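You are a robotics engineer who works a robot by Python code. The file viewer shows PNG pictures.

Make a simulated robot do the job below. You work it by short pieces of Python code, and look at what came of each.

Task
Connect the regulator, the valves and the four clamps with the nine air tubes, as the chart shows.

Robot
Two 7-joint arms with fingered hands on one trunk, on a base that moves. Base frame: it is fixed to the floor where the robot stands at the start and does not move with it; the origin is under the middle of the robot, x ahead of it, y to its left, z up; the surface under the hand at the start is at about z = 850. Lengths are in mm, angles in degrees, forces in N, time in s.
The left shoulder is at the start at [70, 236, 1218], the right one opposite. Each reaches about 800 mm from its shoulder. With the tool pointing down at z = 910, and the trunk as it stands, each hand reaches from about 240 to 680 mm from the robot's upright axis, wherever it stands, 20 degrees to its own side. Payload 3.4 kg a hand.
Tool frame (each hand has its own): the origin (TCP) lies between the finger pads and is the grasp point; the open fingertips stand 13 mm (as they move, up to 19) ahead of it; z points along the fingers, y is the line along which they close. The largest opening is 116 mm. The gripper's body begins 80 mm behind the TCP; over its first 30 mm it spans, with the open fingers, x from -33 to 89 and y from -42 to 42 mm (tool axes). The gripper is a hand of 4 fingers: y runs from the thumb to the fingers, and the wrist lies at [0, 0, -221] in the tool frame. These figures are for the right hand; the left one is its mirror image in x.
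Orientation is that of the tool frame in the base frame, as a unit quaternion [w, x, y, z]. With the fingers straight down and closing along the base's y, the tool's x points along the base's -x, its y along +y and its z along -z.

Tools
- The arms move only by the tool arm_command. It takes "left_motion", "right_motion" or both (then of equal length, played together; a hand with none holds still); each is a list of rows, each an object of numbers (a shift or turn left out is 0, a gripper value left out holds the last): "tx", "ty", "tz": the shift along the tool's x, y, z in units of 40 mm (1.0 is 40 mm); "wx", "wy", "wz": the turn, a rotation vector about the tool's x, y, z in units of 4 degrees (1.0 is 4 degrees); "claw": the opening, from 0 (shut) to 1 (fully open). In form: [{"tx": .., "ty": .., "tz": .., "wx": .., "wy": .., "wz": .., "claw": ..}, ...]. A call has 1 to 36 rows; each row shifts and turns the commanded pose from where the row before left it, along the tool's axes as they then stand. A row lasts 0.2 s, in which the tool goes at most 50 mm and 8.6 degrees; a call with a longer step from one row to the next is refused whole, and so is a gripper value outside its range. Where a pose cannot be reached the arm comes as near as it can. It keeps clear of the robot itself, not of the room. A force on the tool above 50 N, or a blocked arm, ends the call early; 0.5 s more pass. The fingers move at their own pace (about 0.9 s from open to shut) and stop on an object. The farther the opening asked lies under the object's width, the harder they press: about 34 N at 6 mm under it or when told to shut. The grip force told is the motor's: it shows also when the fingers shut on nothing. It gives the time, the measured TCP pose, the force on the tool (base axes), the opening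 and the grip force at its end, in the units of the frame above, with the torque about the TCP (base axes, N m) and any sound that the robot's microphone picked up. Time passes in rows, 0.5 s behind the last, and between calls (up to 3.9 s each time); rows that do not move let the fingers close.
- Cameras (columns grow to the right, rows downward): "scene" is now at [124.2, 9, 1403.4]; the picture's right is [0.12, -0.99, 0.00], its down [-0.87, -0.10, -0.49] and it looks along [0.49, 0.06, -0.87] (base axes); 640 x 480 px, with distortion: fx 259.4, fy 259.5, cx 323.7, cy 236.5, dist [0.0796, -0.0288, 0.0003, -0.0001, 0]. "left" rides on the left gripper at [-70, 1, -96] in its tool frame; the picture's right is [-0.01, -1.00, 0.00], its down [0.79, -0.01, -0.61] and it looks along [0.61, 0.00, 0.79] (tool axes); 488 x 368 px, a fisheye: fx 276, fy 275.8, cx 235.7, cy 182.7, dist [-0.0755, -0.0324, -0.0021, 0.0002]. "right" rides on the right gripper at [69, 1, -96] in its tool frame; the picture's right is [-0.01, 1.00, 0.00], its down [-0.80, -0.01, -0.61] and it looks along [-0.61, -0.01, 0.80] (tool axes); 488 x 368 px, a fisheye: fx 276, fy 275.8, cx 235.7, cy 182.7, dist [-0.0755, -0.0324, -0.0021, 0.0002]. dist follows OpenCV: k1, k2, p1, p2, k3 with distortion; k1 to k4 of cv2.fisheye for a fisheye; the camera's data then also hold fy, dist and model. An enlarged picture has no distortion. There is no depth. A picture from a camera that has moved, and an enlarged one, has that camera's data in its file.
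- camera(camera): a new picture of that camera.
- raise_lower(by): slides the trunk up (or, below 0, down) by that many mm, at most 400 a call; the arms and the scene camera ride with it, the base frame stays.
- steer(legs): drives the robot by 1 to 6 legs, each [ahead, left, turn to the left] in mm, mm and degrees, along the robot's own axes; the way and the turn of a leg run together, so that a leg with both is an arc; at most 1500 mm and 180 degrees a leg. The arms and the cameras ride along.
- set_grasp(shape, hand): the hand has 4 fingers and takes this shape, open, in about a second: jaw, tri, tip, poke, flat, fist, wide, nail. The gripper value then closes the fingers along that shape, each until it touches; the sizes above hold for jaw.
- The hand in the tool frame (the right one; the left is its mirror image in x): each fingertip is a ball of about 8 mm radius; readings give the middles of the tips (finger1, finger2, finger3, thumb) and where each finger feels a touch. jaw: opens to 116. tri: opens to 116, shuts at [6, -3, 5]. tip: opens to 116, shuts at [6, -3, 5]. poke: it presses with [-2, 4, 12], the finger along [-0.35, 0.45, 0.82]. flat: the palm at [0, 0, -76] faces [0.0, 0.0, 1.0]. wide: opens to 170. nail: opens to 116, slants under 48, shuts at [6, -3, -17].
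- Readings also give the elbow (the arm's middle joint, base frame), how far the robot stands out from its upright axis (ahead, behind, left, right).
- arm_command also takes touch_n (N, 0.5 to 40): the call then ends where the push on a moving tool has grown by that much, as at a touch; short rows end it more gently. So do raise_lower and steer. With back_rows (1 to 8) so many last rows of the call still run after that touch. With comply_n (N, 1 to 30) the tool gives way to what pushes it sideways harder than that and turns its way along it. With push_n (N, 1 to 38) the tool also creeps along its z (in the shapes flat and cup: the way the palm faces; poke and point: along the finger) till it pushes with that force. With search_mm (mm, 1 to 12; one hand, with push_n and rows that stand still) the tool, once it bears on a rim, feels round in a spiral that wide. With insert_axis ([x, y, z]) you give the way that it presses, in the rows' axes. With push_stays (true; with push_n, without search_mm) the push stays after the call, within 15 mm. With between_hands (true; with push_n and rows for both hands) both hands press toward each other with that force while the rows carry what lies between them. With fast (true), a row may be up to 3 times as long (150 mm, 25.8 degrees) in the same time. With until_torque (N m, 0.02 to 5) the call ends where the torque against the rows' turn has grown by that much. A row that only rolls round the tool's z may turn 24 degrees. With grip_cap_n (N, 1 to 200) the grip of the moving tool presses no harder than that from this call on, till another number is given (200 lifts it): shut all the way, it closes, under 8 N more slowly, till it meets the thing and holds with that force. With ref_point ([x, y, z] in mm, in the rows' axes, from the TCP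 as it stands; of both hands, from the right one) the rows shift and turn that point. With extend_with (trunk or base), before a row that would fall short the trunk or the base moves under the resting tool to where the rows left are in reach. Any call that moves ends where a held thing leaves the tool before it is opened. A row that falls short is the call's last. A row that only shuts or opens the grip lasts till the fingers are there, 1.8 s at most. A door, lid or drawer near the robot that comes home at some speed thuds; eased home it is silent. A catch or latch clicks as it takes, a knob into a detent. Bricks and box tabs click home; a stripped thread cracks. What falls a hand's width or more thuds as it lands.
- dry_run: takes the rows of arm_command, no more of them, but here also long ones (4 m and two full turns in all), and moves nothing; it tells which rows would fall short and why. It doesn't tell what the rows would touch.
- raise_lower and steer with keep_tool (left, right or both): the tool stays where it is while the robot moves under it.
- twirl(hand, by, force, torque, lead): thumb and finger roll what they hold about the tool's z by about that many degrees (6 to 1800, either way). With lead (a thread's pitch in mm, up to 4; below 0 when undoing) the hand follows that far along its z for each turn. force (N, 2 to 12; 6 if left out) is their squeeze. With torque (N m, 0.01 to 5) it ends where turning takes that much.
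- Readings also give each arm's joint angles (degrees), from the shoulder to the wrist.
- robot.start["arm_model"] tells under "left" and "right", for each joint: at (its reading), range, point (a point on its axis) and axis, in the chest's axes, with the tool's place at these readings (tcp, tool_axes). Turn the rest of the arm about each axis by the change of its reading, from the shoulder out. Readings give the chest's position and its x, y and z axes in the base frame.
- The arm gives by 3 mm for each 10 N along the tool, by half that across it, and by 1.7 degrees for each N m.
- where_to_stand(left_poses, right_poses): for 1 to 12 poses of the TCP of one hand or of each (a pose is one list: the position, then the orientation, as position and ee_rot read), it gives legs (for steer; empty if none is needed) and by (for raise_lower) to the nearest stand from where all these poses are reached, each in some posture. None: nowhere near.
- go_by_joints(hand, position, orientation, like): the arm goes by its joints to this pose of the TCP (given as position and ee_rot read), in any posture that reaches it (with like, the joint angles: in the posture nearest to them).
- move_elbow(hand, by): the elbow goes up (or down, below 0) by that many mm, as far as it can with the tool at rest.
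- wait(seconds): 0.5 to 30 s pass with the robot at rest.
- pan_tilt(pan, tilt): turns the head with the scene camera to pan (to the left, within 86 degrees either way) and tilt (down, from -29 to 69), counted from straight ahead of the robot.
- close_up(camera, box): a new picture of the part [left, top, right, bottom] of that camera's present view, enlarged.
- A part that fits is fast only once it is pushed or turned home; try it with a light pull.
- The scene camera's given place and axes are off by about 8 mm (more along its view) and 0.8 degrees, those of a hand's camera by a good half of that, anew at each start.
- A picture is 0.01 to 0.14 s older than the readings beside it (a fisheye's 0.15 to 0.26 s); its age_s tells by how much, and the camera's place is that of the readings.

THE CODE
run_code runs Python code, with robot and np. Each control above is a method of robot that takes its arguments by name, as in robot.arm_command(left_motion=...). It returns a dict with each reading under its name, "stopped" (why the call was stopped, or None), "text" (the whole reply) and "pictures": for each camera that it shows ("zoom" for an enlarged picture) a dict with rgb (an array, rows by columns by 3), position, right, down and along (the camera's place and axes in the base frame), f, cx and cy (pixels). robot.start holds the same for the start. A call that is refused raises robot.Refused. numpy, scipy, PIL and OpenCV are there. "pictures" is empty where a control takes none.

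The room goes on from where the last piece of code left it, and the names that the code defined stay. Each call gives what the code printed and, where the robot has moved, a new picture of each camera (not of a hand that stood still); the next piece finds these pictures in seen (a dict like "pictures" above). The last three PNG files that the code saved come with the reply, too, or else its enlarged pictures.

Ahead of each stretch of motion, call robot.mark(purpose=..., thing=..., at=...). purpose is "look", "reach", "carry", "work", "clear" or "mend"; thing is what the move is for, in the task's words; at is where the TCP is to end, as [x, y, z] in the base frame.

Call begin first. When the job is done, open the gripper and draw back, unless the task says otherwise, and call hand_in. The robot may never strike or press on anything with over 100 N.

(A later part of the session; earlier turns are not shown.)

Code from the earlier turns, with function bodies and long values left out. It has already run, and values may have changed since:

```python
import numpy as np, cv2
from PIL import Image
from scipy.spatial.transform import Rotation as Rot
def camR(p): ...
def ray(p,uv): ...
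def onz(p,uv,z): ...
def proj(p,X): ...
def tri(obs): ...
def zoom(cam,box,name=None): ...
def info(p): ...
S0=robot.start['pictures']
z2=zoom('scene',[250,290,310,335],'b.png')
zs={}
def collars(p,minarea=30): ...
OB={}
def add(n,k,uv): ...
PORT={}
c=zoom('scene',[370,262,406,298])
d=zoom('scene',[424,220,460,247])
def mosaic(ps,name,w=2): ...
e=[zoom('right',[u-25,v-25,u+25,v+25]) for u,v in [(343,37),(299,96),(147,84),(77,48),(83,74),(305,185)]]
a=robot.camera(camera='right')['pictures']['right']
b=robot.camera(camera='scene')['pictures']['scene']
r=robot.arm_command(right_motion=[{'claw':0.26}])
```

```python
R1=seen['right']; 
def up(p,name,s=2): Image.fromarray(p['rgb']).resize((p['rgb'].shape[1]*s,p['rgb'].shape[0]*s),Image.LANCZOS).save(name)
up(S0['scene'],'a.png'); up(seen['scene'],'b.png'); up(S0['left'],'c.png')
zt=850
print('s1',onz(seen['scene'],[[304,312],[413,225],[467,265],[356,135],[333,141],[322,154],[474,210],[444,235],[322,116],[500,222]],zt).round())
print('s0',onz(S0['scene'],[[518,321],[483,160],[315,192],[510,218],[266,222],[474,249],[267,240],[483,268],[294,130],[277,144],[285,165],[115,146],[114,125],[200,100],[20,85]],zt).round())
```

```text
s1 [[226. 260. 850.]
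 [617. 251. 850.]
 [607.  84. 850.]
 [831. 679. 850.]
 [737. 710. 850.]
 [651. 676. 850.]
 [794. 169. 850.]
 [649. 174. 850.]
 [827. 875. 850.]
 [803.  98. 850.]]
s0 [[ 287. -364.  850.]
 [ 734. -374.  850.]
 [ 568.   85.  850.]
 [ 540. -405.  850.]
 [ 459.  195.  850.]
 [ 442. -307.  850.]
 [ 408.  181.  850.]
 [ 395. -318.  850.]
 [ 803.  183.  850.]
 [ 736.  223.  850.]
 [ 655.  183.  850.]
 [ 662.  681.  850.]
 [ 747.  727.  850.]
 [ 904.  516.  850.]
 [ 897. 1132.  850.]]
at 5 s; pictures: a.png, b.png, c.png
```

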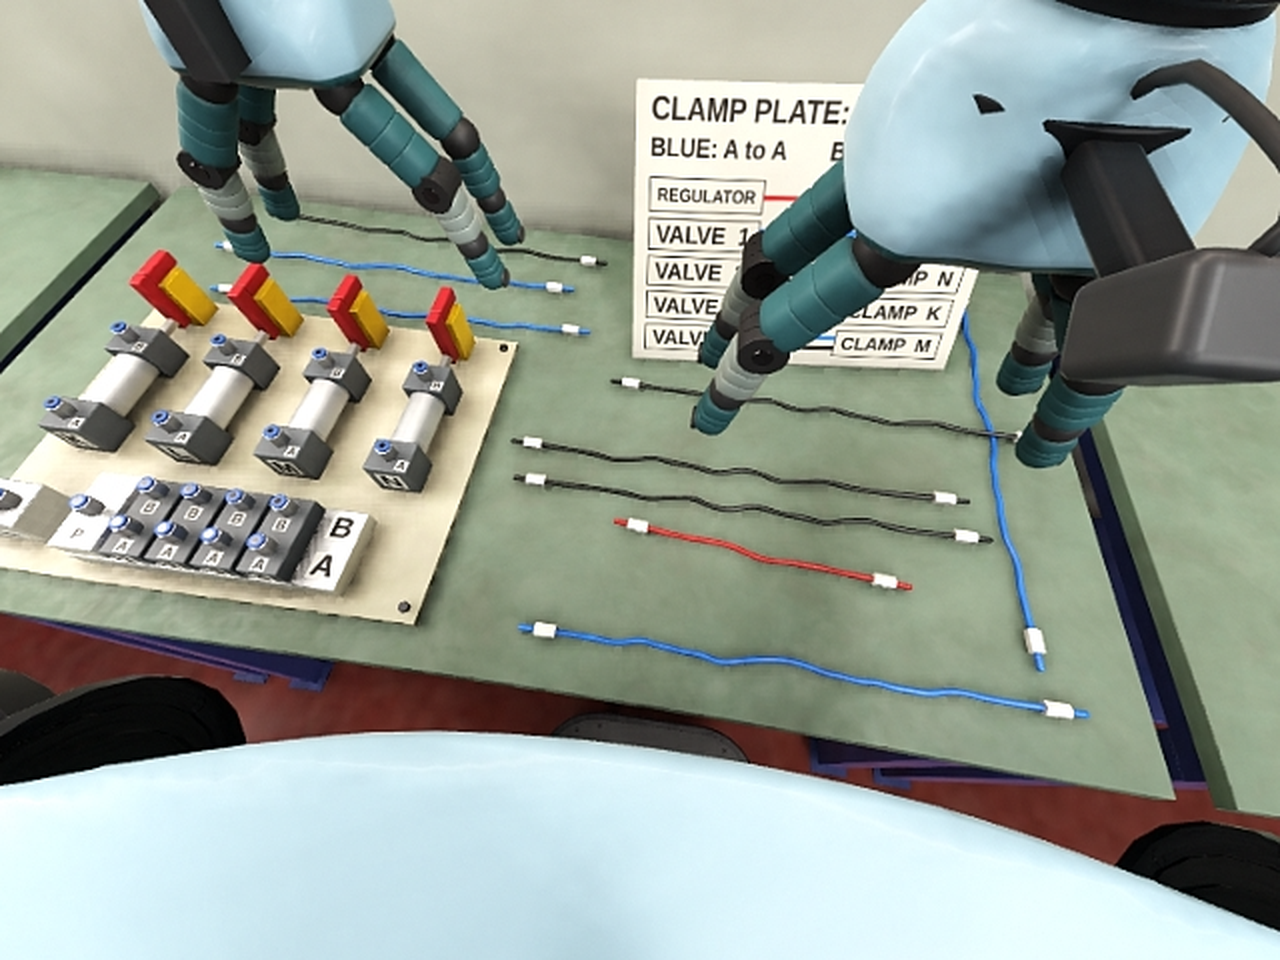

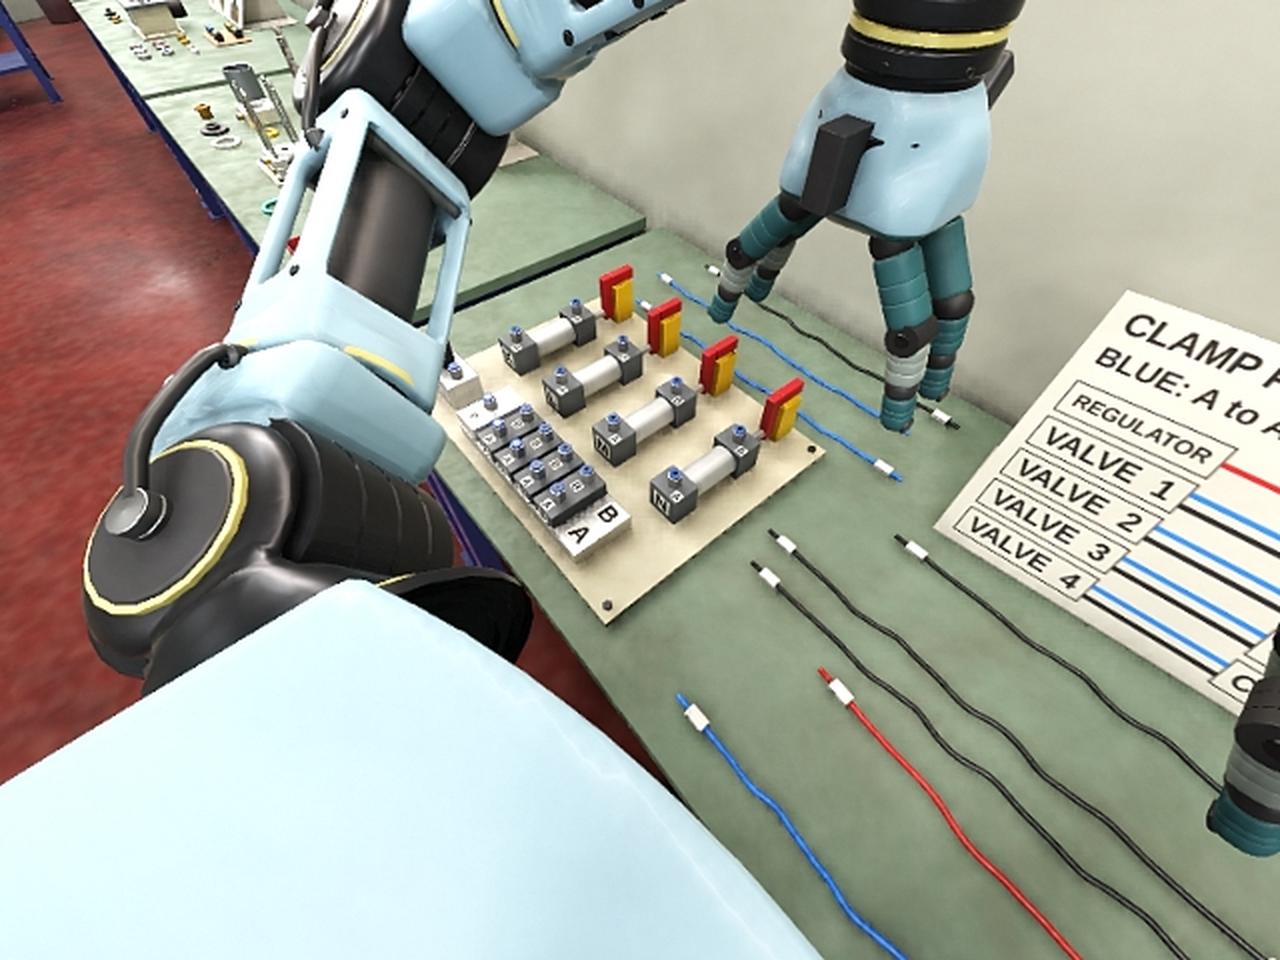

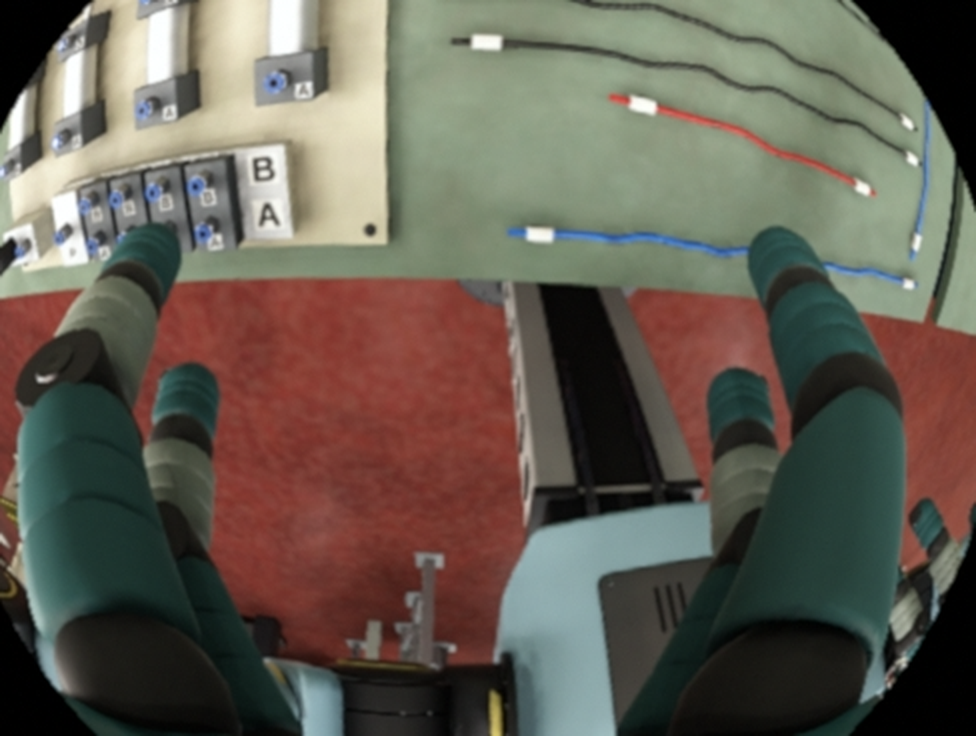

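```python
from scipy.optimize import least_squares
AM=robot.start['arm_model']
def rv(v): return Rot.from_rotvec(v).as_matrix()
def q2R(q): return Rot.from_quat([q[1],q[2],q[3],q[0]]).as_matrix()
def R2q(R):
    q=Rot.from_matrix(R).as_quat(); return [q[3],q[0],q[1],q[2]]
def _rod(a,t):
    K=np.array([[0,-a[2],a[1]],[a[2],0,-a[0]],[-a[1],a[0],0]]); return np.eye(3)+np.sin(t)*K+(1-np.cos(t))*K@K
AMn={h:dict(at=np.array(m['at']),rng=np.array(m['range']),pt=np.array(m['point']),ax=np.array(m['axis'])/np.linalg.norm(m['axis'],axis=1)[:,None],tcp=np.array(m['tcp']),R=Rot.from_matrix(np.array(m['tool_axes']).T).as_matrix()) for h,m in AM.items()}
def fk(h,q):
    m=AMn[h];R=np.eye(3);t=np.zeros(3);P=[];A=[]
    for i in range(7):
        P.append(R@m['pt'][i]+t);A.append(R@m['ax'][i])
        Ri=_rod(m['ax'][i],np.radians(q[i]-m['at'][i])); ti=m['pt'][i]-Ri@m['pt'][i]
        t=R@ti+t;R=R@Ri
    return R@m['tcp']+t,R@m['R'],np.array(P),np.array(A)
def chestT(b): # b=(x,y,heading,chest z)
    return np.array([b[0],b[1],b[3]]),rv([0,0,np.radians(b[2])])
def ik(h,p,R,b,q0,iters=60):
    c,Rc=chestT(b);pl=Rc.T@(np.array(p)-c)-[4,1.5,0];Rl=Rc.T@R;m=AMn[h];q=np.array(q0,float)
    for it in range(iters):
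        t,Rt,P,A=fk(h,q)
        e=np.r_[(pl-t)/200,Rot.from_matrix(Rl@Rt.T).as_rotvec()]
        if np.linalg.norm(e)<2e-3: break
        J=np.vstack([np.cross(A,t-P).T/200,A.T])
        act=np.ones(7)
        for _ in range(3):
            Ja=J*act; dq=np.degrees(Ja.T@np.linalg.solve(Ja@Ja.T+2e-3*np.eye(6),e))
            bad=((q<=m['rng'][:,0]+2.01)&(dq<0))|((q>=m['rng'][:,1]-2.01)&(dq>0))
            if not bad.any(): break
            act[bad]=0
        dq*=min(1,20/max(abs(dq).max(),1e-9)); q=np.clip(q+dq,m['rng'][:,0]+2,m['rng'][:,1]-2)
    return q,np.linalg.norm(e),(Rc@P.T).T+c
SG={'right':1,'left':-1}
DOWN=np.array([0,0,-1.]);UP=-DOWN
def hv(a): return np.array([np.cos(np.radians(a)),np.sin(np.radians(a)),0])
def Rpick(h,az,th):   # az: where the tip points; camera side up
    d=hv(az);t=np.radians(th);z=d*np.cos(t)+DOWN*np.sin(t);x=(d*np.sin(t)+UP*np.cos(t))*SG[h]
    return np.array([x,np.cross(z,x),z]).T
def Rins(h,az,th):    # az: where the fingers point; camera side low
    d=hv(az);t=np.radians(th);z=DOWN*np.cos(t)+d*np.sin(t);x=(DOWN*np.sin(t)-d*np.cos(t))*SG[h]
    return np.array([x,np.cross(z,x),z]).T
PIN={'right':np.array([-19,0,5.]),'left':np.array([19,0,5.])}
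qR=np.array(r['right_joint angles']);qL=np.array(r['left_joint angles'])
def test(name,h,pin,R,b,q0):
    q,e,P=ik(h,np.array(pin)-R@PIN[h],R,b,q0)
    print(f'{name:14s} e={e:.3f}',q.round().astype(int),'elbow',P[3].round(),'wrist',P[5].round()); return q
for b in [(-60,400,0,1217),(-60,400,0,1120)]:
    print(b)
    for th in [35]:
        test('blue L',  'right',(232,130,858),Rpick('right',90,th),b,qR)
        test('black L', 'right',(408,181,858),Rpick('right',90,th),b,qR)
        test('2nd end', 'right',(350,100,858),Rpick('right',-90,th),b,qR)
        for n,az in [('4A',0),('4A',45),('4B',90),('MA',0),('MA',90),('MB',90),('MB',45),('NB',45),('1A',0),('LA',-45),('1B',-45),('LB',45)]:
            test(n+' '+str(az),'right',PORT[n]+[0,0,15],Rins('right',az,th),b,qR)
zz=zoom('scene',[350,0,530,135],'a.png')
zz=zoom('left',[200,120,440,330],'b.png')
zz=zoom('right',[50,130,170,230],'c.png')
```

```text
(-60, 400, 0, 1217)
blue L         e=0.001 [ 48  94 -92 112 148 -51 -28] elbow [  13. -112. 1210.] wrist [ 228.  -46. 1003.]
black L        e=0.000 [ 47  61 -69  81 133 -63  -7] elbow [ 129.  -62. 1117.] wrist [ 404.    5. 1003.]
2nd end        e=0.001 [  89   28 -129  100   68 -105 -102] elbow [ 258.   53. 1195.] wrist [ 346.  273. 1003.]
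4A 0           e=0.000 [  87    6 -113  130   45  -97   39] elbow [ 281.  163. 1192.] wrist [ 127.  410. 1104.]
4A 45          e=0.000 [  68   41 -101  142   29  -71  -26] elbow [ 215.    7. 1128.] wrist [ 170.  307. 1104.]
4B 90          e=0.000 [  55   45  -75  118   78  -60 -114] elbow [ 186.  -11. 1103.] wrist [ 316.  265. 1102.]
MA 0           e=0.000 [  83    6 -105  104   44  -85   16] elbow [ 279.  163. 1175.] wrist [ 252.  457. 1101.]
MA 90          e=0.000 [  61   29  -75   95   83  -61 -122] elbow [ 233.   56. 1102.] wrist [ 398.  312. 1101.]
MB 90          e=0.000 [  67    8  -70   49   92  -67 -149] elbow [ 264.  151. 1121.] wrist [ 519.  315. 1093.]
MB 45          e=0.000 [ 69  19 -85  83  58 -53 -66] elbow [ 258.   99. 1125.] wrist [ 417.  358. 1093.]
NB 45          e=0.000 [ 63  41 -78  96  64 -52 -80] elbow [ 210.    4. 1122.] wrist [ 412.  229. 1093.]
1A 0           e=0.000 [  88  -21 -109   98   55  -92   35] elbow [ 252.  287. 1198.] wrist [ 131.  550. 1104.]
LA -45         e=0.655 [  64  -21  -83   56   35 -111   41] elbow [ 242.  288. 1147.] wrist [ 328.  576. 1096.]
1B -45         e=0.212 [  60  -21  -88   77   35 -113   43] elbow [ 220.  288. 1097.] wrist [ 213.  593. 1112.]
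LB 45          e=0.000 [ 73  -7 -89  57  60 -51 -65] elbow [ 264.  223. 1140.] wrist [ 419.  483. 1097.]
(-60, 400, 0, 1120)
blue L         e=0.000 [ 55 106 -84 123 146 -59 -15] elbow [ -32. -107. 1151.] wrist [ 228.  -46. 1003.]
black L        e=0.001 [ 54  68 -66  92 133 -67   5] elbow [ 116.  -81. 1056.] wrist [ 404.    5. 1004.]
2nd end        e=0.001 [ 108   30 -132  111   80 -108 -104] elbow [ 248.   43. 1178.] wrist [ 346.  273. 1003.]
4A 0           e=0.000 [  99    8  -98  135   64 -100   36] elbow [ 279.  152. 1159.] wrist [ 127.  410. 1104.]
4A 45          e=0.096 [ 74  35 -80 142  56 -84 -31] elbow [ 239.   28. 1058.] wrist [ 190.  325. 1111.]
4B 90          e=0.001 [  60   43  -62  123   85  -73 -108] elbow [ 201.   -6. 1023.] wrist [ 316.  265. 1102.]
MA 0           e=0.000 [ 92   8 -95 109  57 -92  12] elbow [ 282.  155. 1130.] wrist [ 252.  457. 1101.]
MA 90          e=0.000 [  67   28  -66   99   86  -73 -116] elbow [ 245.   58. 1031.] wrist [ 398.  312. 1101.]
MB 90          e=0.001 [  74   11  -65   57   91  -76 -140] elbow [ 274.  138. 1057.] wrist [ 519.  315. 1093.]
MB 45          e=0.000 [ 76  20 -77  88  64 -64 -67] elbow [ 267.   94. 1062.] wrist [ 417.  358. 1093.]
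NB 45          e=0.001 [ 69  42 -69 101  70 -65 -79] elbow [ 2.170e+02 -1.000e+00  1.052e+03] wrist [ 412.  229. 1093.]
1A 0           e=0.000 [104 -19 -98 102  71 -93  32] elbow [ 249.  279. 1179.] wrist [ 131.  550. 1104.]
LA -45         e=0.447 [  99  -21 -103   67   81  -94   46] elbow [ 251.  288. 1100.] wrist [ 312.  587. 1099.]
1B -45         e=0.219 [  84  -21  -88   81   61 -113   49] elbow [ 251.  288. 1098.] wrist [ 218.  591. 1113.]
LB 45          e=0.001 [ 81  -5 -82  63  64 -61 -65] elbow [ 275.  214. 1084.] wrist [ 419.  483. 1097.]
at 5 s; pictures: a.png, b.png, c.png
```

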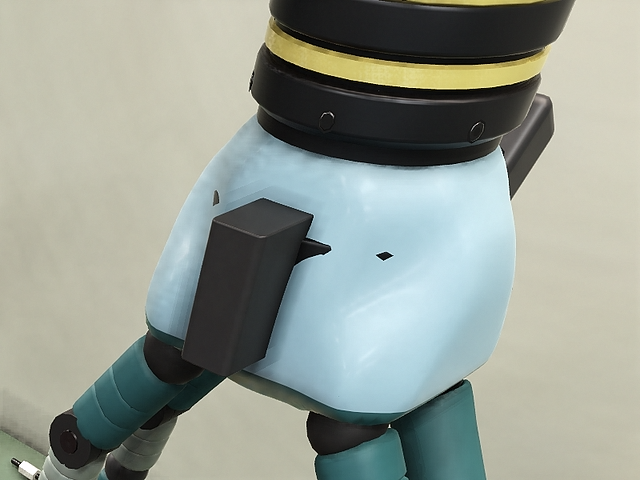

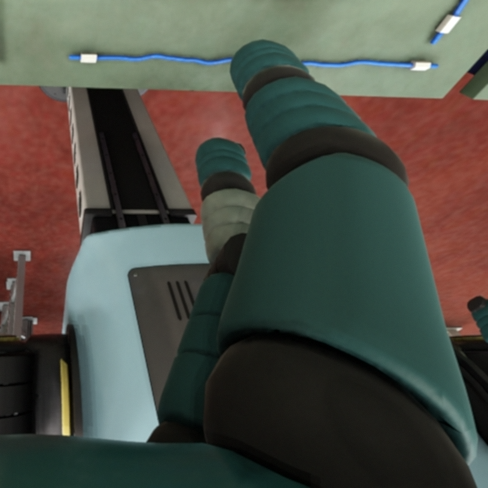

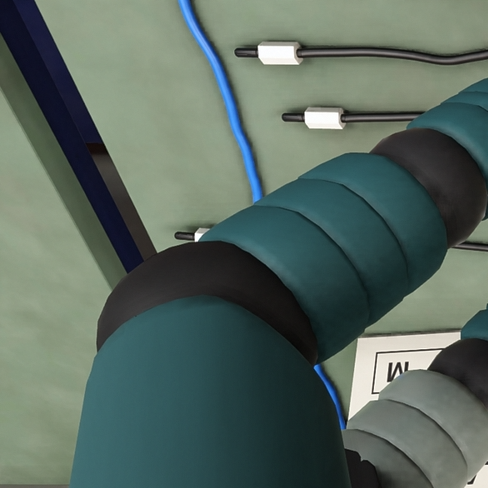

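```python
def pose(r,h): return np.array(r[h+'_position'],float),q2R(r[h+'_ee_rot'])
p,R=pose(r,'right')
def onplane(pic,uv,p0,n):
    d=ray(pic,uv);o=np.array(pic['position']);return (o+d*(((p0-o)@n)/(d@n))[:,None])
for xs,uvs in [(19,[(180,137),(288,135),(148,160),(313,160),(92,192),(380,187),(100,315),(365,315)]),(-19,[(190,203),(279,202),(170,225),(297,222),(125,252),(343,250)])]:
    X=onplane(R1,uvs,p+R[:,0]*xs,R[:,0]); print(((X-p)@R).round())
print(proj(R1,p+np.array(r['right_fingertips'])@R.T).round())
# fitting sizes
pz=zs['s0_valves'];im=pz['rgb'].astype(int)
m=((im[...,2]-im[...,0]>55)&(im[...,2]-im[...,1]>25)).astype(np.uint8)
cs,h=cv2.findContours(m,cv2.RETR_CCOMP,cv2.CHAIN_APPROX_NONE)
for i,c in enumerate(cs):
    if len(c)>40:
        X=onz(pz,c.reshape(-1,2),913);e=cv2.fitEllipse((X[:,:2]*10).astype(np.float32));print('inner' if h[0][i][3]>=0 else 'outer',np.round(np.array(e[0])/10,1),np.round(np.array(e[1])/10,1))
zz=zoom('scene',[255,225,300,260],'a.png');zs['s1_4']=zz
zz=zoom('scene',[320,220,365,262],'b.png');zs['s1_N']=zz
zz=zoom('scene',[370,180,415,230],'c.png');zs['s1_Nr']=zz
```

```text
[[ 19. -22.   0.]
 [ 19.  21.   1.]
 [ 19. -31. -17.]
 [ 19.  27. -17.]
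 [ 19. -47. -35.]
 [ 19.  48. -33.]
 [ 19. -29. -77.]
 [ 19.  27. -76.]]
[[-19. -22.   4.]
 [-19.  21.   4.]
 [-19. -30. -12.]
 [-19.  28. -10.]
 [-19. -47. -29.]
 [-19.  46. -28.]]
[[291. 132.]
 [282. 200.]
 [188. 201.]
 [180. 132.]]
outer [278.8 413.1] [14.6 16.7]
inner [279.2 414.2] [9.1 9.3]
outer [280.2 459.6] [14.6 16.5]
inner [280.7 460.8] [9.2 9.4]
outer [281.7 506.2] [14.6 16.5]
inner [282.1 507.4] [9.2 9.5]
outer [283.  552.6] [14.5 17. ]
inner [283.7 554.2] [9.3 9.7]
outer [321.8 411.6] [14.4 16.7]
inner [322.3 412.8] [9.  9.2]
outer [300.  603.7] [14.4 17.4]
inner [300.7 605.6] [9.3 9.5]
outer [323.2 458.1] [14.4 16.7]
inner [323.9 459.4] [9.1 9.3]
outer [324.8 504.7] [14.5 16.6]
inner [325.4 506. ] [9.1 9.4]
outer [326.2 551.1] [14.4 16.9]
inner [326.8 552.7] [9.2 9.4]
at 5 s; pictures: a.png, b.png, c.png
```

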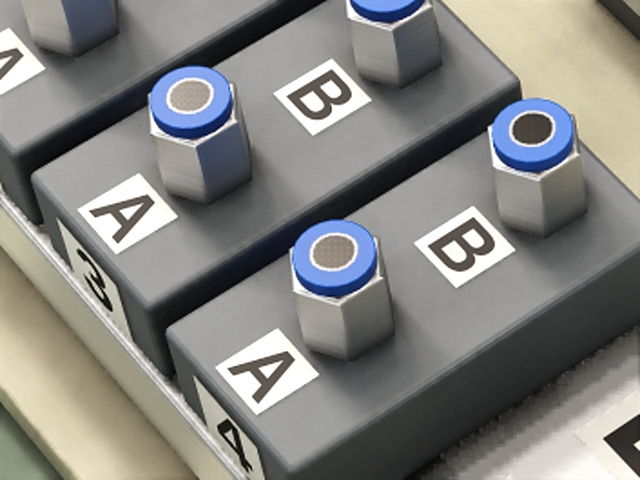

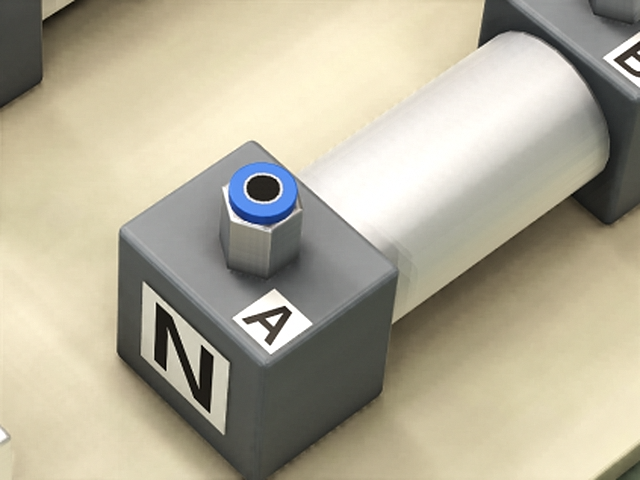

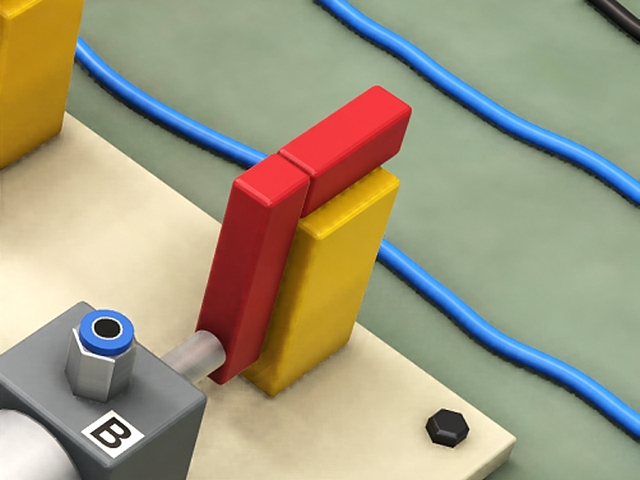

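```python
from scipy.spatial.transform import Slerp
from scipy.ndimage import gaussian_filter1d
ST=dict(r)
def upd(r):
    for k,v in r.items():
        if k not in('pictures','text'): ST[k]=v
    if r.get('stopped'): print('STOPPED:',r['stopped'])
    return r
def pinpose(h):
    p,R=pose(ST,h);return p+R@PIN[h],R
def base(): return (*ST['robot x, y, heading'],ST['chest position'][2])
def plan(h,wps,vmm=45,vdeg=7.8,n=None,rnd=0.0,start=None):
    """wps: (pinch point, R[, claw]); gives TCP poses per row"""
    p0,R0=start if start is not None else pinpose(h)
    P=[np.array(p0,float)];Rs=[R0];C=[None]
    for w in wps:
        P.append(np.array(w[0],float));Rs.append(w[1] if w[1] is not None else Rs[-1]);C.append(w[2] if len(w)>2 else None)
    s=[0]
    for i in range(1,len(P)):
        a=np.degrees(Rot.from_matrix(Rs[i-1].T@Rs[i]).magnitude())
        d=np.linalg.norm(P[i]-P[i-1])+np.radians(a)*20
        s.append(s[-1]+max(d/vmm,a/vdeg,1e-3))
    s=np.array(s);L=s[-1];M=400;u=np.linspace(0,L,M)
    X=np.array([np.interp(u,s,np.array(P)[:,k]) for k in range(3)]).T
    Q=Slerp(s,Rot.from_matrix(np.array(Rs)))(np.clip(u,0,L)).as_quat()
    for i in range(1,M):
        if Q[i]@Q[i-1]<0: Q[i]*=-1
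    if rnd>0 and len(P)>2:
        def sm(Y):
            E=np.vstack([2*Y[0]-Y[:0:-1],Y,2*Y[-1]-Y[-2::-1]]);return gaussian_filter1d(E,rnd/L*M,axis=0)[M-1:2*M-1]
        X=sm(X);Q=sm(Q)
    if n is None: n=int(np.ceil(L))+(2 if L>2 else (1 if L>0.3 else 0))
    w=np.ones(n)
    if n>=4 and n>=L+1: w[0]=0.55;w[-1]=0.45
    if n>=5 and n>=L+1.3: w[-1]=0.3;w[-2]=0.75
    t=np.cumsum(w)/w.sum()*L;out=[]
    for ti in t:
        x=np.array([np.interp(ti,u,X[:,k]) for k in range(3)]);q=np.array([np.interp(ti,u,Q[:,k]) for k in range(4)])
        R=Rot.from_quat(q).as_matrix();seg=min(max(np.searchsorted(s,ti-1e-9),1),len(P)-1)
        out.append((x-R@PIN[h],R,C[seg]))
    return out
def torows(h,pl,start=None):
    p,R=start if start is not None else pose(ST,h);rows=[]
    for p1,R1_,c in pl:
        t=R.T@(p1-p)/40;w=np.degrees(Rot.from_matrix(R.T@R1_).as_rotvec())/4
        row=dict(zip(['tx','ty','tz','wx','wy','wz'],[round(float(v),5) for v in (*t,*w)]))
        if c is not None: row['claw']=float(c)
        rows.append(row);p,R=p1,R1_
    return rows
def show(h):
    p,R=pinpose(h);print(h,'pinch',p.round(1),'z',R[:,2].round(3),'F',ST[h+'_ft_force'],'w',ST[h+'_grip_width'],'gf',ST[h+'_grip_force'],'q',ST[h+'_joint angles'],'elbow',ST[h+'_elbow'])
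def dry(h,wps,**k):
    rows=torows(h,plan(h,wps,**k));print(len(rows),'rows');d=robot.dry_run(**{h+'_motion':rows[:36]});print(d['text']);return d
def mv(h,wps,vmm=45,vdeg=7.8,rnd=0.0,n=None,hold=0,quiet=False,**kw):
    pl=plan(h,wps,vmm,vdeg,n,rnd);rows=torows(h,pl)+[{} for _ in range(hold)]
    while rows:
        r=upd(robot.arm_command(**{h+'_motion':rows[:36]},**kw));rows=rows[36:]
        if r.get('stopped'): break
    p,R=pose(ST,h)
    if not quiet: show(h);print('  err',(p-pl[-1][0]).round(1),np.degrees(Rot.from_matrix(R@pl[-1][1].T).as_rotvec()).round(2))
    return r
for b in [(-20,480,0,1217)]:
    th=35
    test('blue L',  'right',(232,130,858),Rpick('right',90,th),b,qR)
    test('black L', 'right',(408,181,858),Rpick('right',90,th),b,qR)
    test('2nd end', 'right',(260,130,858),Rpick('right',-90,th),b,qR)
    test('2nd end', 'right',(400,130,858),Rpick('right',-90,th),b,qR)
    for n,az in [('1A',90),('LA',90),('1B',90),('LB',90),('4A',90),('MB',90),('NB',90)]:
        test(n+' '+str(az),'right',PORT[n]+[0,0,15],Rins('right',az,th),b,qR)
    test('obs','left',(340,800,1080),Rins('left',-90,35),b,qL)
def height(p,top,bot,ztop):
    X=onz(p,top,ztop);zz=np.linspace(ztop-150,ztop,301);uv=proj(p,np.c_[np.tile(X[:2],(301,1)),zz]);return X.round(),ztop-zz[np.argmin(np.linalg.norm(uv-bot,axis=1))]
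print('fitting',height(zs['s1_N'],(263,187),(262,252),912),'block',height(zs['s1_N'],(120,230),(118,355),892))
X=onz(zs['s1_Nr'],(222,385),860);print('red foot',X, [ (z,proj(zs['s1_Nr'],[X[0],X[1],z]).round()) for z in (920,940,960)])
robot.mark(purpose='reach',thing='blue air tube',at=[232,130,900])
r=upd(robot.steer(legs=[[-20,480,0]]));print(base())
```

```text
blue L         e=0.000 [  54  101 -102  104  152  -63  -40] elbow [  22.  -30. 1228.] wrist [ 228.  -46. 1003.]
black L        e=0.000 [ 47  72 -74  80 142 -68 -19] elbow [ 135.   -7. 1146.] wrist [ 404.    5. 1003.]
2nd end        e=0.001 [  90   44 -138  128   60 -109  -85] elbow [ 256.   66. 1195.] wrist [ 256.  303. 1004.]
2nd end        e=0.000 [  91   36 -131  101   63 -102 -107] elbow [ 282.  101. 1202.] wrist [ 396.  303. 1003.]
1A 90          e=0.000 [ 59  37 -86 129  62 -58 -90] elbow [ 251.  101. 1099.] wrist [ 277.  405. 1104.]
LA 90          e=0.000 [  63   24  -80   99   78  -59 -111] elbow [ 282.  157. 1103.] wrist [ 401.  437. 1101.]
1B 90          e=0.000 [ 60  36 -83 120  69 -58 -99] elbow [ 256.  107. 1101.] wrist [ 321.  405. 1102.]
LB 90          e=0.000 [  66    9  -73   61   89  -64 -138] elbow [ 302.  229. 1115.] wrist [ 521.  440. 1097.]
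4A 90          e=0.000 [  41   70  -67  140   77  -55 -118] elbow [ 133.   -5. 1135.] wrist [ 272.  265. 1104.]
MB 90          e=0.001 [  61   29  -68   75   92  -68 -144] elbow [ 274.  135. 1105.] wrist [ 519.  315. 1093.]
NB 90          e=0.000 [  56   44  -61   77   98  -74 -158] elbow [ 234.   72. 1111.] wrist [ 515.  187. 1093.]
obs            e=0.001 [ 93  98 -86 112 -54  87  15] elbow [  37.  990. 1219.] wrist [ 336.  944. 1255.]
fitting (array([395., 331., 912.]), np.float64(23.5)) block (array([374., 354., 892.]), np.float64(48.5))
red foot [558.50357788 316.73675197 860.        ] [(920, array([260., 241.])), (940, array([274., 188.])), (960, array([288., 133.]))]
(-16.4, 478.9, -0.8, 1218.3)
at 8 s; pictures: scene, right, left
```

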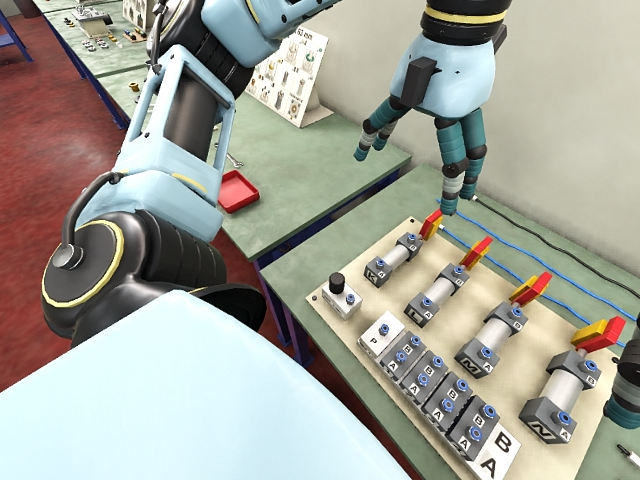

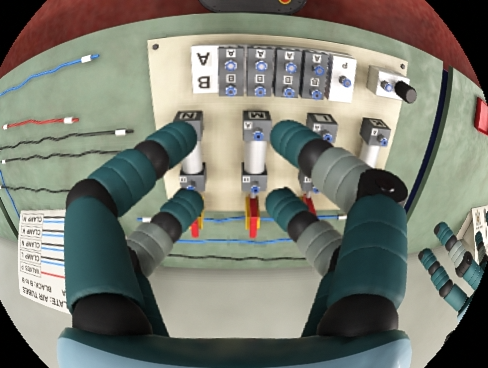

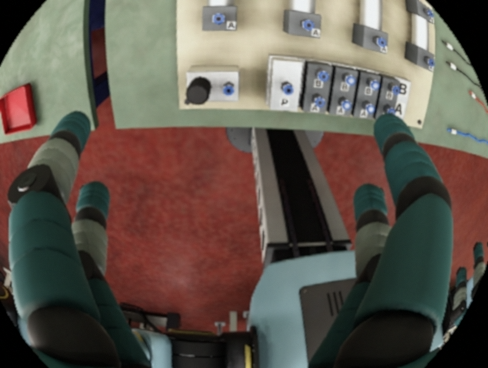

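```python
import os,glob
CAL={c:np.zeros(6) for c in('scene','left','right')}
def cal(p,cam,c=None):
    c=CAL[cam] if c is None else c
    Rm=camR(p);U,_,Vt=np.linalg.svd(Rm);Rm=U@Vt
    R2=Rm@rv(c[3:]/1000);q=dict(p);q['position']=np.array(p['position'])+Rm@c[:3]
    q['right'],q['down'],q['along']=R2.T;q['raw']={k:p[k] for k in('position','right','down','along')};q['cam']=cam;return q
def shot(cam): return cal(robot.camera(camera=cam)['pictures'][cam],cam)
SZ={'scene':(640,480),'left':(488,368),'right':(488,368)}
def zat(cam,X,mm=30,full=None,name=None):
    full=full or shot(cam);uv=proj(full,X);W,H=SZ[cam]
    if (np.array(X)-full['position'])@full['along']<20 or not(0<uv[0]<W and 0<uv[1]<H): return None
    h=max(mm*full['f']/np.linalg.norm(np.array(X)-full['position']),8)
    box=[max(0,uv[0]-h),max(0,uv[1]-h),min(W,uv[0]+h),min(H,uv[1]+h)]
    return cal(zoom(cam,np.round(box),name),cam)
def findcollar(p,X,tol=15):
    im=cv2.GaussianBlur(p['rgb'],(0,0),0.8).astype(int);sc=im[...,2]-im[...,0]
    best=None
    m=((sc>55)&(im[...,2]-im[...,1]>22)).astype(np.uint8)
    cs,h=cv2.findContours(m,cv2.RETR_CCOMP,cv2.CHAIN_APPROX_NONE)
    for i,c in enumerate(cs):
        if h[0][i][3]<0 or len(c)<20: continue
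        Y=onz(p,c.reshape(-1,2),X[2])[:,:2]
        A=np.c_[2*Y,np.ones(len(Y))];s=np.linalg.lstsq(A,(Y**2).sum(1),rcond=None)[0];rad=np.sqrt(s[2]+s[0]**2+s[1]**2)
        rms=np.std(np.linalg.norm(Y-s[:2],axis=1));d=np.linalg.norm(s[:2]-X[:2])
        if 3.5<rad<5.3 and rms<0.25 and d<tol and (best is None or d<best[0]): best=(d,proj(p,[s[0],s[1],X[2]]),rad,rms)
    return best
OBS=[];VIEW=[0]
def addobs(name,p,uv,view):
    raw=dict(p.get('raw',{k:p[k] for k in('position','right','down','along')}))
    OBS.append(dict(n=name,cam=p['cam'],raw=raw,d=camR(p).T@ray(p,uv)[0],view=view))
def survey(cam,names=None,tol=20,mm=28):
    full=shot(cam);got=[];VIEW[0]+=1
    for n in (names or PORT):
        p=zat(cam,PORT[n],mm,full)
        if p is None: continue
        b=findcollar(p,PORT[n],tol)
        if b: addobs(n,p,b[1],VIEW[0]);got.append(f'{n}:{b[0]:.1f}')
    print(cam,got)
PORT['2A']=np.array([279.3,505.3,914]);PORT['3A']=np.array([278,458.6,914])
for k,cam in [('s0','scene'),('s1','scene'),('l0','left')]:
    VIEW[0]+=1
    for n,o in OB.items():
        for kk,uv in o:
            if kk.startswith(k) and not(k=='l0' and n in('KB','LB','KA')): addobs(n,cal(zs[kk],cam),uv,VIEW[0])
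for c in CAL: survey(c)
LM={}
def bundle(verbose=True,flat=True):
    names=list(PORT)+list(LM);cams=list(CAL);views=sorted({o['view'] for o in OBS})
    x0=np.r_[np.concatenate([CAL[c] for c in cams]),np.concatenate([{**PORT,**LM}[n] for n in names]),np.zeros(6*len(views))]
    ci=np.array([cams.index(o['cam']) for o in OBS]);ni=np.array([names.index(o['n']) for o in OBS]);vi=np.array([views.index(o['view']) for o in OBS])
    Rm=Rot.from_matrix(np.array([camR(o['raw']) for o in OBS])).as_matrix();P0=np.array([o['raw']['position'] for o in OBS]);D=np.array([o['d'] for o in OBS])
    sg=np.array([[6,6,9,10,10,10],[4,4,5,6,6,6],[4,4,5,6,6,6]]).ravel();N=len(names)
    def parts(x): return x[:18].reshape(3,6),x[18:18+3*N].reshape(-1,3),x[18+3*N:].reshape(-1,6)
    def res(x):
        C,X,V=parts(x);c=C[ci]+V[vi]
        pos=P0+np.einsum('nij,nj->ni',Rm,c[:,:3]);R2=Rm@Rot.from_rotvec(c[:,3:]/1000).as_matrix()
        v=np.einsum('nji,nj->ni',R2,X[ni]-pos);dist=np.linalg.norm(v,axis=1)
        e=(v/dist[:,None]-D)*dist[:,None]
        return e,dist
    def f(x):
        C,X,V=parts(x);e,dist=res(x)
        r=[(e/(0.12+dist*0.0003)[:,None]).ravel(),C.ravel()/sg,(V/[.4,.4,.4,1.2,1.2,1.2]).ravel()]
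        if flat:
            for grp in (['1A','2A','3A','4A','1B','2B','3B','4B'],['KA','KB','LA','LB','MA','MB','NA','NB']):
                z=X[[names.index(n) for n in grp],2];r.append((z-z.mean())/0.1)
        return np.concatenate(r)
    s=least_squares(f,x0,loss='soft_l1',f_scale=2.0);C,X,V=parts(s.x)
    for i,c in enumerate(cams): CAL[c]=C[i]
    for i,n in enumerate(names): (PORT if n in PORT else LM)[n]=X[i]
    e,dist=res(s.x);en=np.linalg.norm(e,axis=1)
    if verbose:
        print('rms',np.sqrt((en**2).mean()).round(2),'max',en.max().round(2),OBS[en.argmax()]['n'],OBS[en.argmax()]['view'])
        for c in cams: print(c,CAL[c].round(1))
        print('views',np.abs(V).max(0).round(1));print({n:v.round(1).tolist() for n,v in {**PORT,**LM}.items()})
    return V
V=bundle();print(V.round(1))
def blank(): Image.new('RGB',(8,8)).save('a.png')
zoom('right',[350,55,430,115],'a.png');
```

```text
scene ['1A:16.3', '1B:18.0', '2A:15.5', '2B:17.2', '3A:14.6', '3B:16.1', '4A:13.6', '4B:15.3', 'MA:19.2', 'NA:16.7', 'P:17.7']
left ['3B:19.4', '4B:18.3']
right ['1A:16.5', '1B:17.5', '2A:15.8', '2B:16.8', '3A:15.2', '3B:16.1', '4A:14.6', '4B:15.8', 'MA:18.0', 'P:17.6']
rms 0.37 max 2.77 3B 5
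scene [ 4.  -2.4 -2.1  8.8  8.6 -7. ]
left [ 1.1 -3.4  1.2 -0.  13.5 10.8]
right [ 2.5  3.   1.3 -6.   3.8  6. ]
views [ 1.6  0.6  0.5  8.2 44.5  2.7]
{'1A': [287.8, 540.0, 917.9], '1B': [330.8, 539.0, 917.9], '2A': [286.5, 494.1, 917.9], '2B': [329.5, 493.1, 917.9], '3A': [285.3, 448.3, 917.9], '3B': [328.1, 447.4, 917.8], '4A': [283.9, 402.4, 917.9], '4B': [326.9, 401.3, 917.9], 'KA': [412.7, 689.7, 920.9], 'KB': [527.4, 687.5, 920.9], 'LA': [409.5, 567.6, 920.9], 'LB': [524.2, 565.3, 920.9], 'MA': [406.0, 445.3, 920.9], 'MB': [521.2, 443.0, 920.8], 'NA': [402.5, 322.9, 920.9], 'NB': [518.0, 319.9, 920.8], 'P': [304.8, 590.9, 917.3], 'R': [302.2, 677.7, 916.7]}
[[ 0.1 -0.1 -0.2 -0.1  0.4  1.2]
 [ 0.2  0.6 -0.3 -4.5  3.4 -0.8]
 [-1.5 -0.5  0.2  1.2 -3.9 -1.9]
 [-0.4 -0.5  0.5  8.2 -6.4 -0.4]
 [ 1.6  0.4 -0.2 -1.2 44.5  2.7]
 [ 0.   0.   0.  -0.2  0.1  0.2]]
at 8 s; pictures: a.png
```

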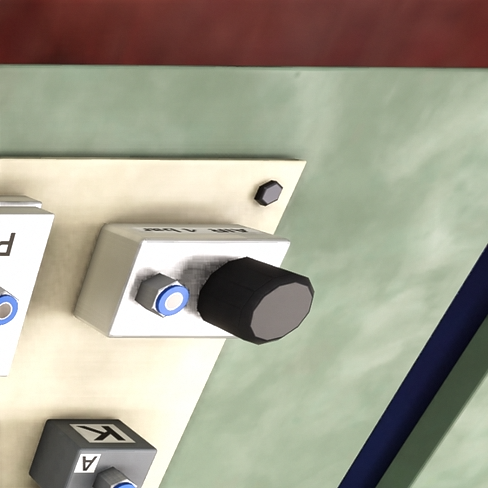

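```python
OBS[:]=[o for o in OBS if o['view']<=3]
for c in CAL: survey(c,tol=22,mm=34)
V=bundle();print(V.round(1))
a=zat('left',PORT['1B'],110,name='a.png');print(proj(a,[PORT[n] for n in('P','1A','1B','2A','2B')]).round())
```

```text
scene ['1A:6.4', '1B:6.5', '2A:6.4', '2B:6.5', '3A:6.6', '3B:6.9', '4A:6.7', '4B:6.7', 'KA:5.5', 'KB:6.3', 'LA:6.5', 'LB:7.3', 'MA:7.0', 'MB:8.1', 'NA:7.3', 'NB:7.8', 'P:6.3', 'R:5.8']
left ['1A:19.1', '1B:19.1', '2A:20.6', '2B:20.6', 'KA:15.0', 'LA:18.2', 'P:18.2', 'R:16.2']
right ['1A:0.2', '1B:0.3', '2A:0.1', '2B:0.2', '3A:0.1', '3B:0.3', '4A:0.0', '4B:0.1', 'KA:0.3', 'MA:0.4', 'MB:1.2', 'P:0.3', 'R:0.3']
rms 0.06 max 0.13 R 3
scene [ 1.9 -0.5 -2.5  2.4  3.8 -8.4]
left [ 1.4  2.3 12.7 -4.1  1.6 -1.6]
right [-2.4  0.1 -3.7  2.1  6.6  3.2]
views [0.1 0.  0.1 0.2 0.6 0.3]
{'1A': [276.6, 533.3, 927.2], '1B': [318.6, 532.3, 927.2], '2A': [275.5, 488.4, 927.2], '2B': [317.5, 487.4, 927.2], '3A': [274.5, 443.4, 927.2], '3B': [316.4, 442.4, 927.2], '4A': [273.4, 398.4, 927.2], '4B': [315.4, 397.4, 927.2], 'KA': [398.0, 680.4, 930.1], 'KB': [509.8, 677.8, 930.1], 'LA': [395.2, 560.5, 930.1], 'LB': [507.0, 557.9, 930.1], 'MA': [392.4, 440.6, 930.1], 'MB': [504.2, 438.0, 930.1], 'NA': [389.5, 320.7, 930.1], 'NB': [501.4, 318.0, 930.1], 'P': [292.8, 583.0, 927.2], 'R': [289.8, 668.0, 927.1]}
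[[-0.1  0.  -0.  -0.  -0.4 -0.3]
 [ 0.   0.  -0.  -0.   0.1  0.3]
 [ 0.1 -0.  -0.   0.   0.6 -0.3]
 [ 0.1 -0.   0.1  0.1  0.3 -0.1]
 [-0.1  0.   0.1 -0.2 -0.5  0.2]
 [-0.   0.  -0.   0.1  0.2  0.1]]
[[ 87. 372.]
 [147. 393.]
 [160. 337.]
 [204. 394.]
 [221. 338.]]
at 8 s; pictures: a.png
```

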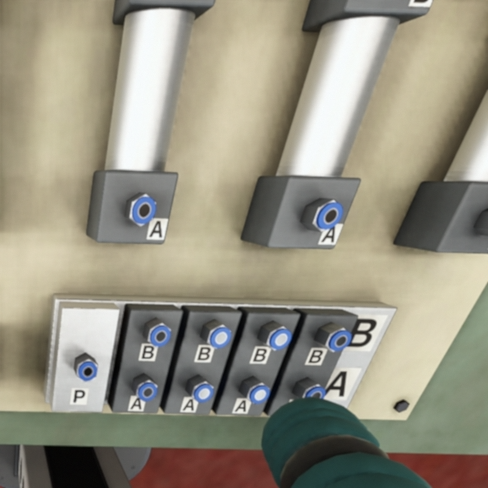

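```python
def findsleeve(p,X=None,thr=170):
    im=cv2.GaussianBlur(p['rgb'],(0,0),1.0).astype(int);mn=im.min(2);mx=im.max(2)
    m=((mn>thr)&(mx-mn<32)).astype(np.uint8);m=cv2.morphologyEx(m,cv2.MORPH_OPEN,np.ones((5,5),np.uint8))
    n,lab,st,ce=cv2.connectedComponentsWithStats(m);c0=proj(p,X) if X is not None else np.array(m.shape[::-1])/2
    ok=[i for i in range(1,n) if st[i,4]>200]
    i=min(ok,key=lambda i:np.linalg.norm(ce[i]-c0));return ce[i],lab==i
X0=np.array([232,128,860.])
ps=[zat('right',X0,45),zat('left',X0,45),cal(z2,'scene'),cal(e[0],'right')]
ob=[(p,findsleeve(p,X0,150)[0]) for p in ps];print([o[1].round() for o in ob]);print(tri(ob))
def mark(p,Xs,col=(255,0,255)):
    im=p['rgb'].copy()
    for uv in np.array(proj(p,Xs)).reshape(-1,2):
        if np.all(np.abs(uv)<5000): cv2.drawMarker(im,tuple(int(round(v)) for v in uv),col,cv2.MARKER_CROSS,11,1)
    return im
XB=tri(ob)[0];mosaic([mark(p,XB) for p in ps],'a.png')
dry('left',[((340,790,1090),Rins('left',-90,35))])
dry('right',[((232,90,960),Rpick('right',90,35))]);
```

```text
Traceback (most recent call last):
  File "code16", line 9, in <module>
    ps=[zat('right',X0,45),zat('left',X0,45),cal(z2,'scene'),cal(e[0],'right')]
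                                                             ~~~^^^^^^^^^^^^^^
  File "code14", line 6, in cal
    Rm=camR(p);U,_,Vt=np.linalg.svd(Rm);Rm=U@Vt
  File "code2", line 3, in camR
    def camR(p): return np.array([p['right'],p['down'],p['along']]).T
                                  ~^^^^^^^^^
TypeError: tuple indices must be integers or slices, not str
at 8 s; pictures: 159_zoom.png, 161_zoom.png
```

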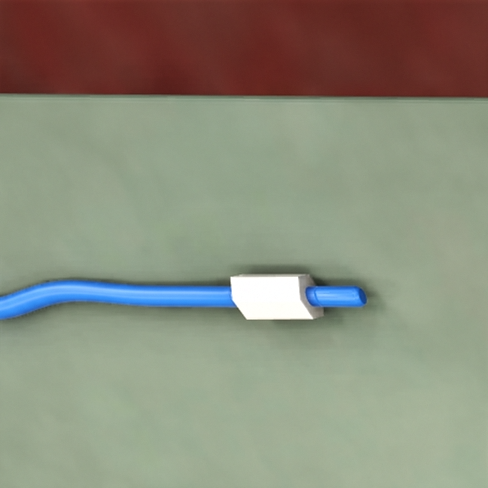

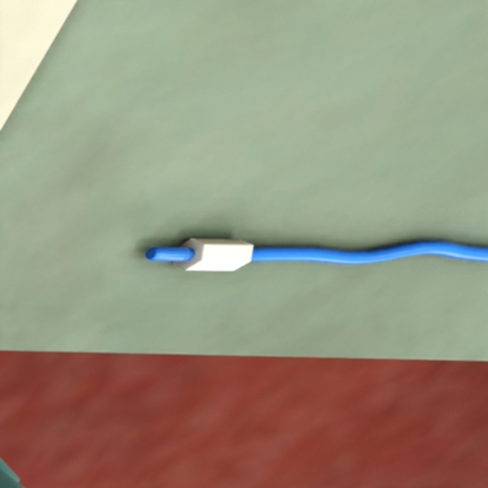

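```python
ps=[zat('right',X0,45),zat('left',X0,45),cal(z2,'scene')]
ob=[(p,findsleeve(p,X0,140)[0]) for p in ps];print([o[1].round() for o in ob]);print(tri(ob))
def mark(p,Xs,col=(255,0,255)):
    im=p['rgb'].copy()
    for uv in np.array(proj(p,Xs)).reshape(-1,2):
        if np.all(np.abs(uv)<5000): cv2.drawMarker(im,tuple(int(round(v)) for v in uv),col,cv2.MARKER_CROSS,11,1)
    return im
XB=tri(ob)[0];mosaic([mark(p,XB) for p in ps],'a.png',3)
dry('left',[((340,790,1090),Rins('left',-90,35))])
dry('right',[((232,90,960),Rpick('right',90,35))]);
```

```text
[array([270., 297.]), array([221., 258.]), array([238., 265.])]
(array([235.08262723, 121.78383067, 862.03297428]), array([0.3, 0.6, 0.3]))
15 rows
every row is in reach
left fingertips at the last pose, as now bent (base frame): [[272.0, 820.0, 1068.0], [272.0, 789.0, 1090.0], [404.0, 788.0, 1090.0], [404.0, 820.0, 1068.0]]
16 rows
every row is in reach
right fingertips at the last pose, as now bent (base frame): [[255.0, 113.0, 991.0], [255.0, 91.0, 960.0], [209.0, 91.0, 960.0], [209.0, 113.0, 991.0]]
at 8 s; pictures: scene, a.png
```

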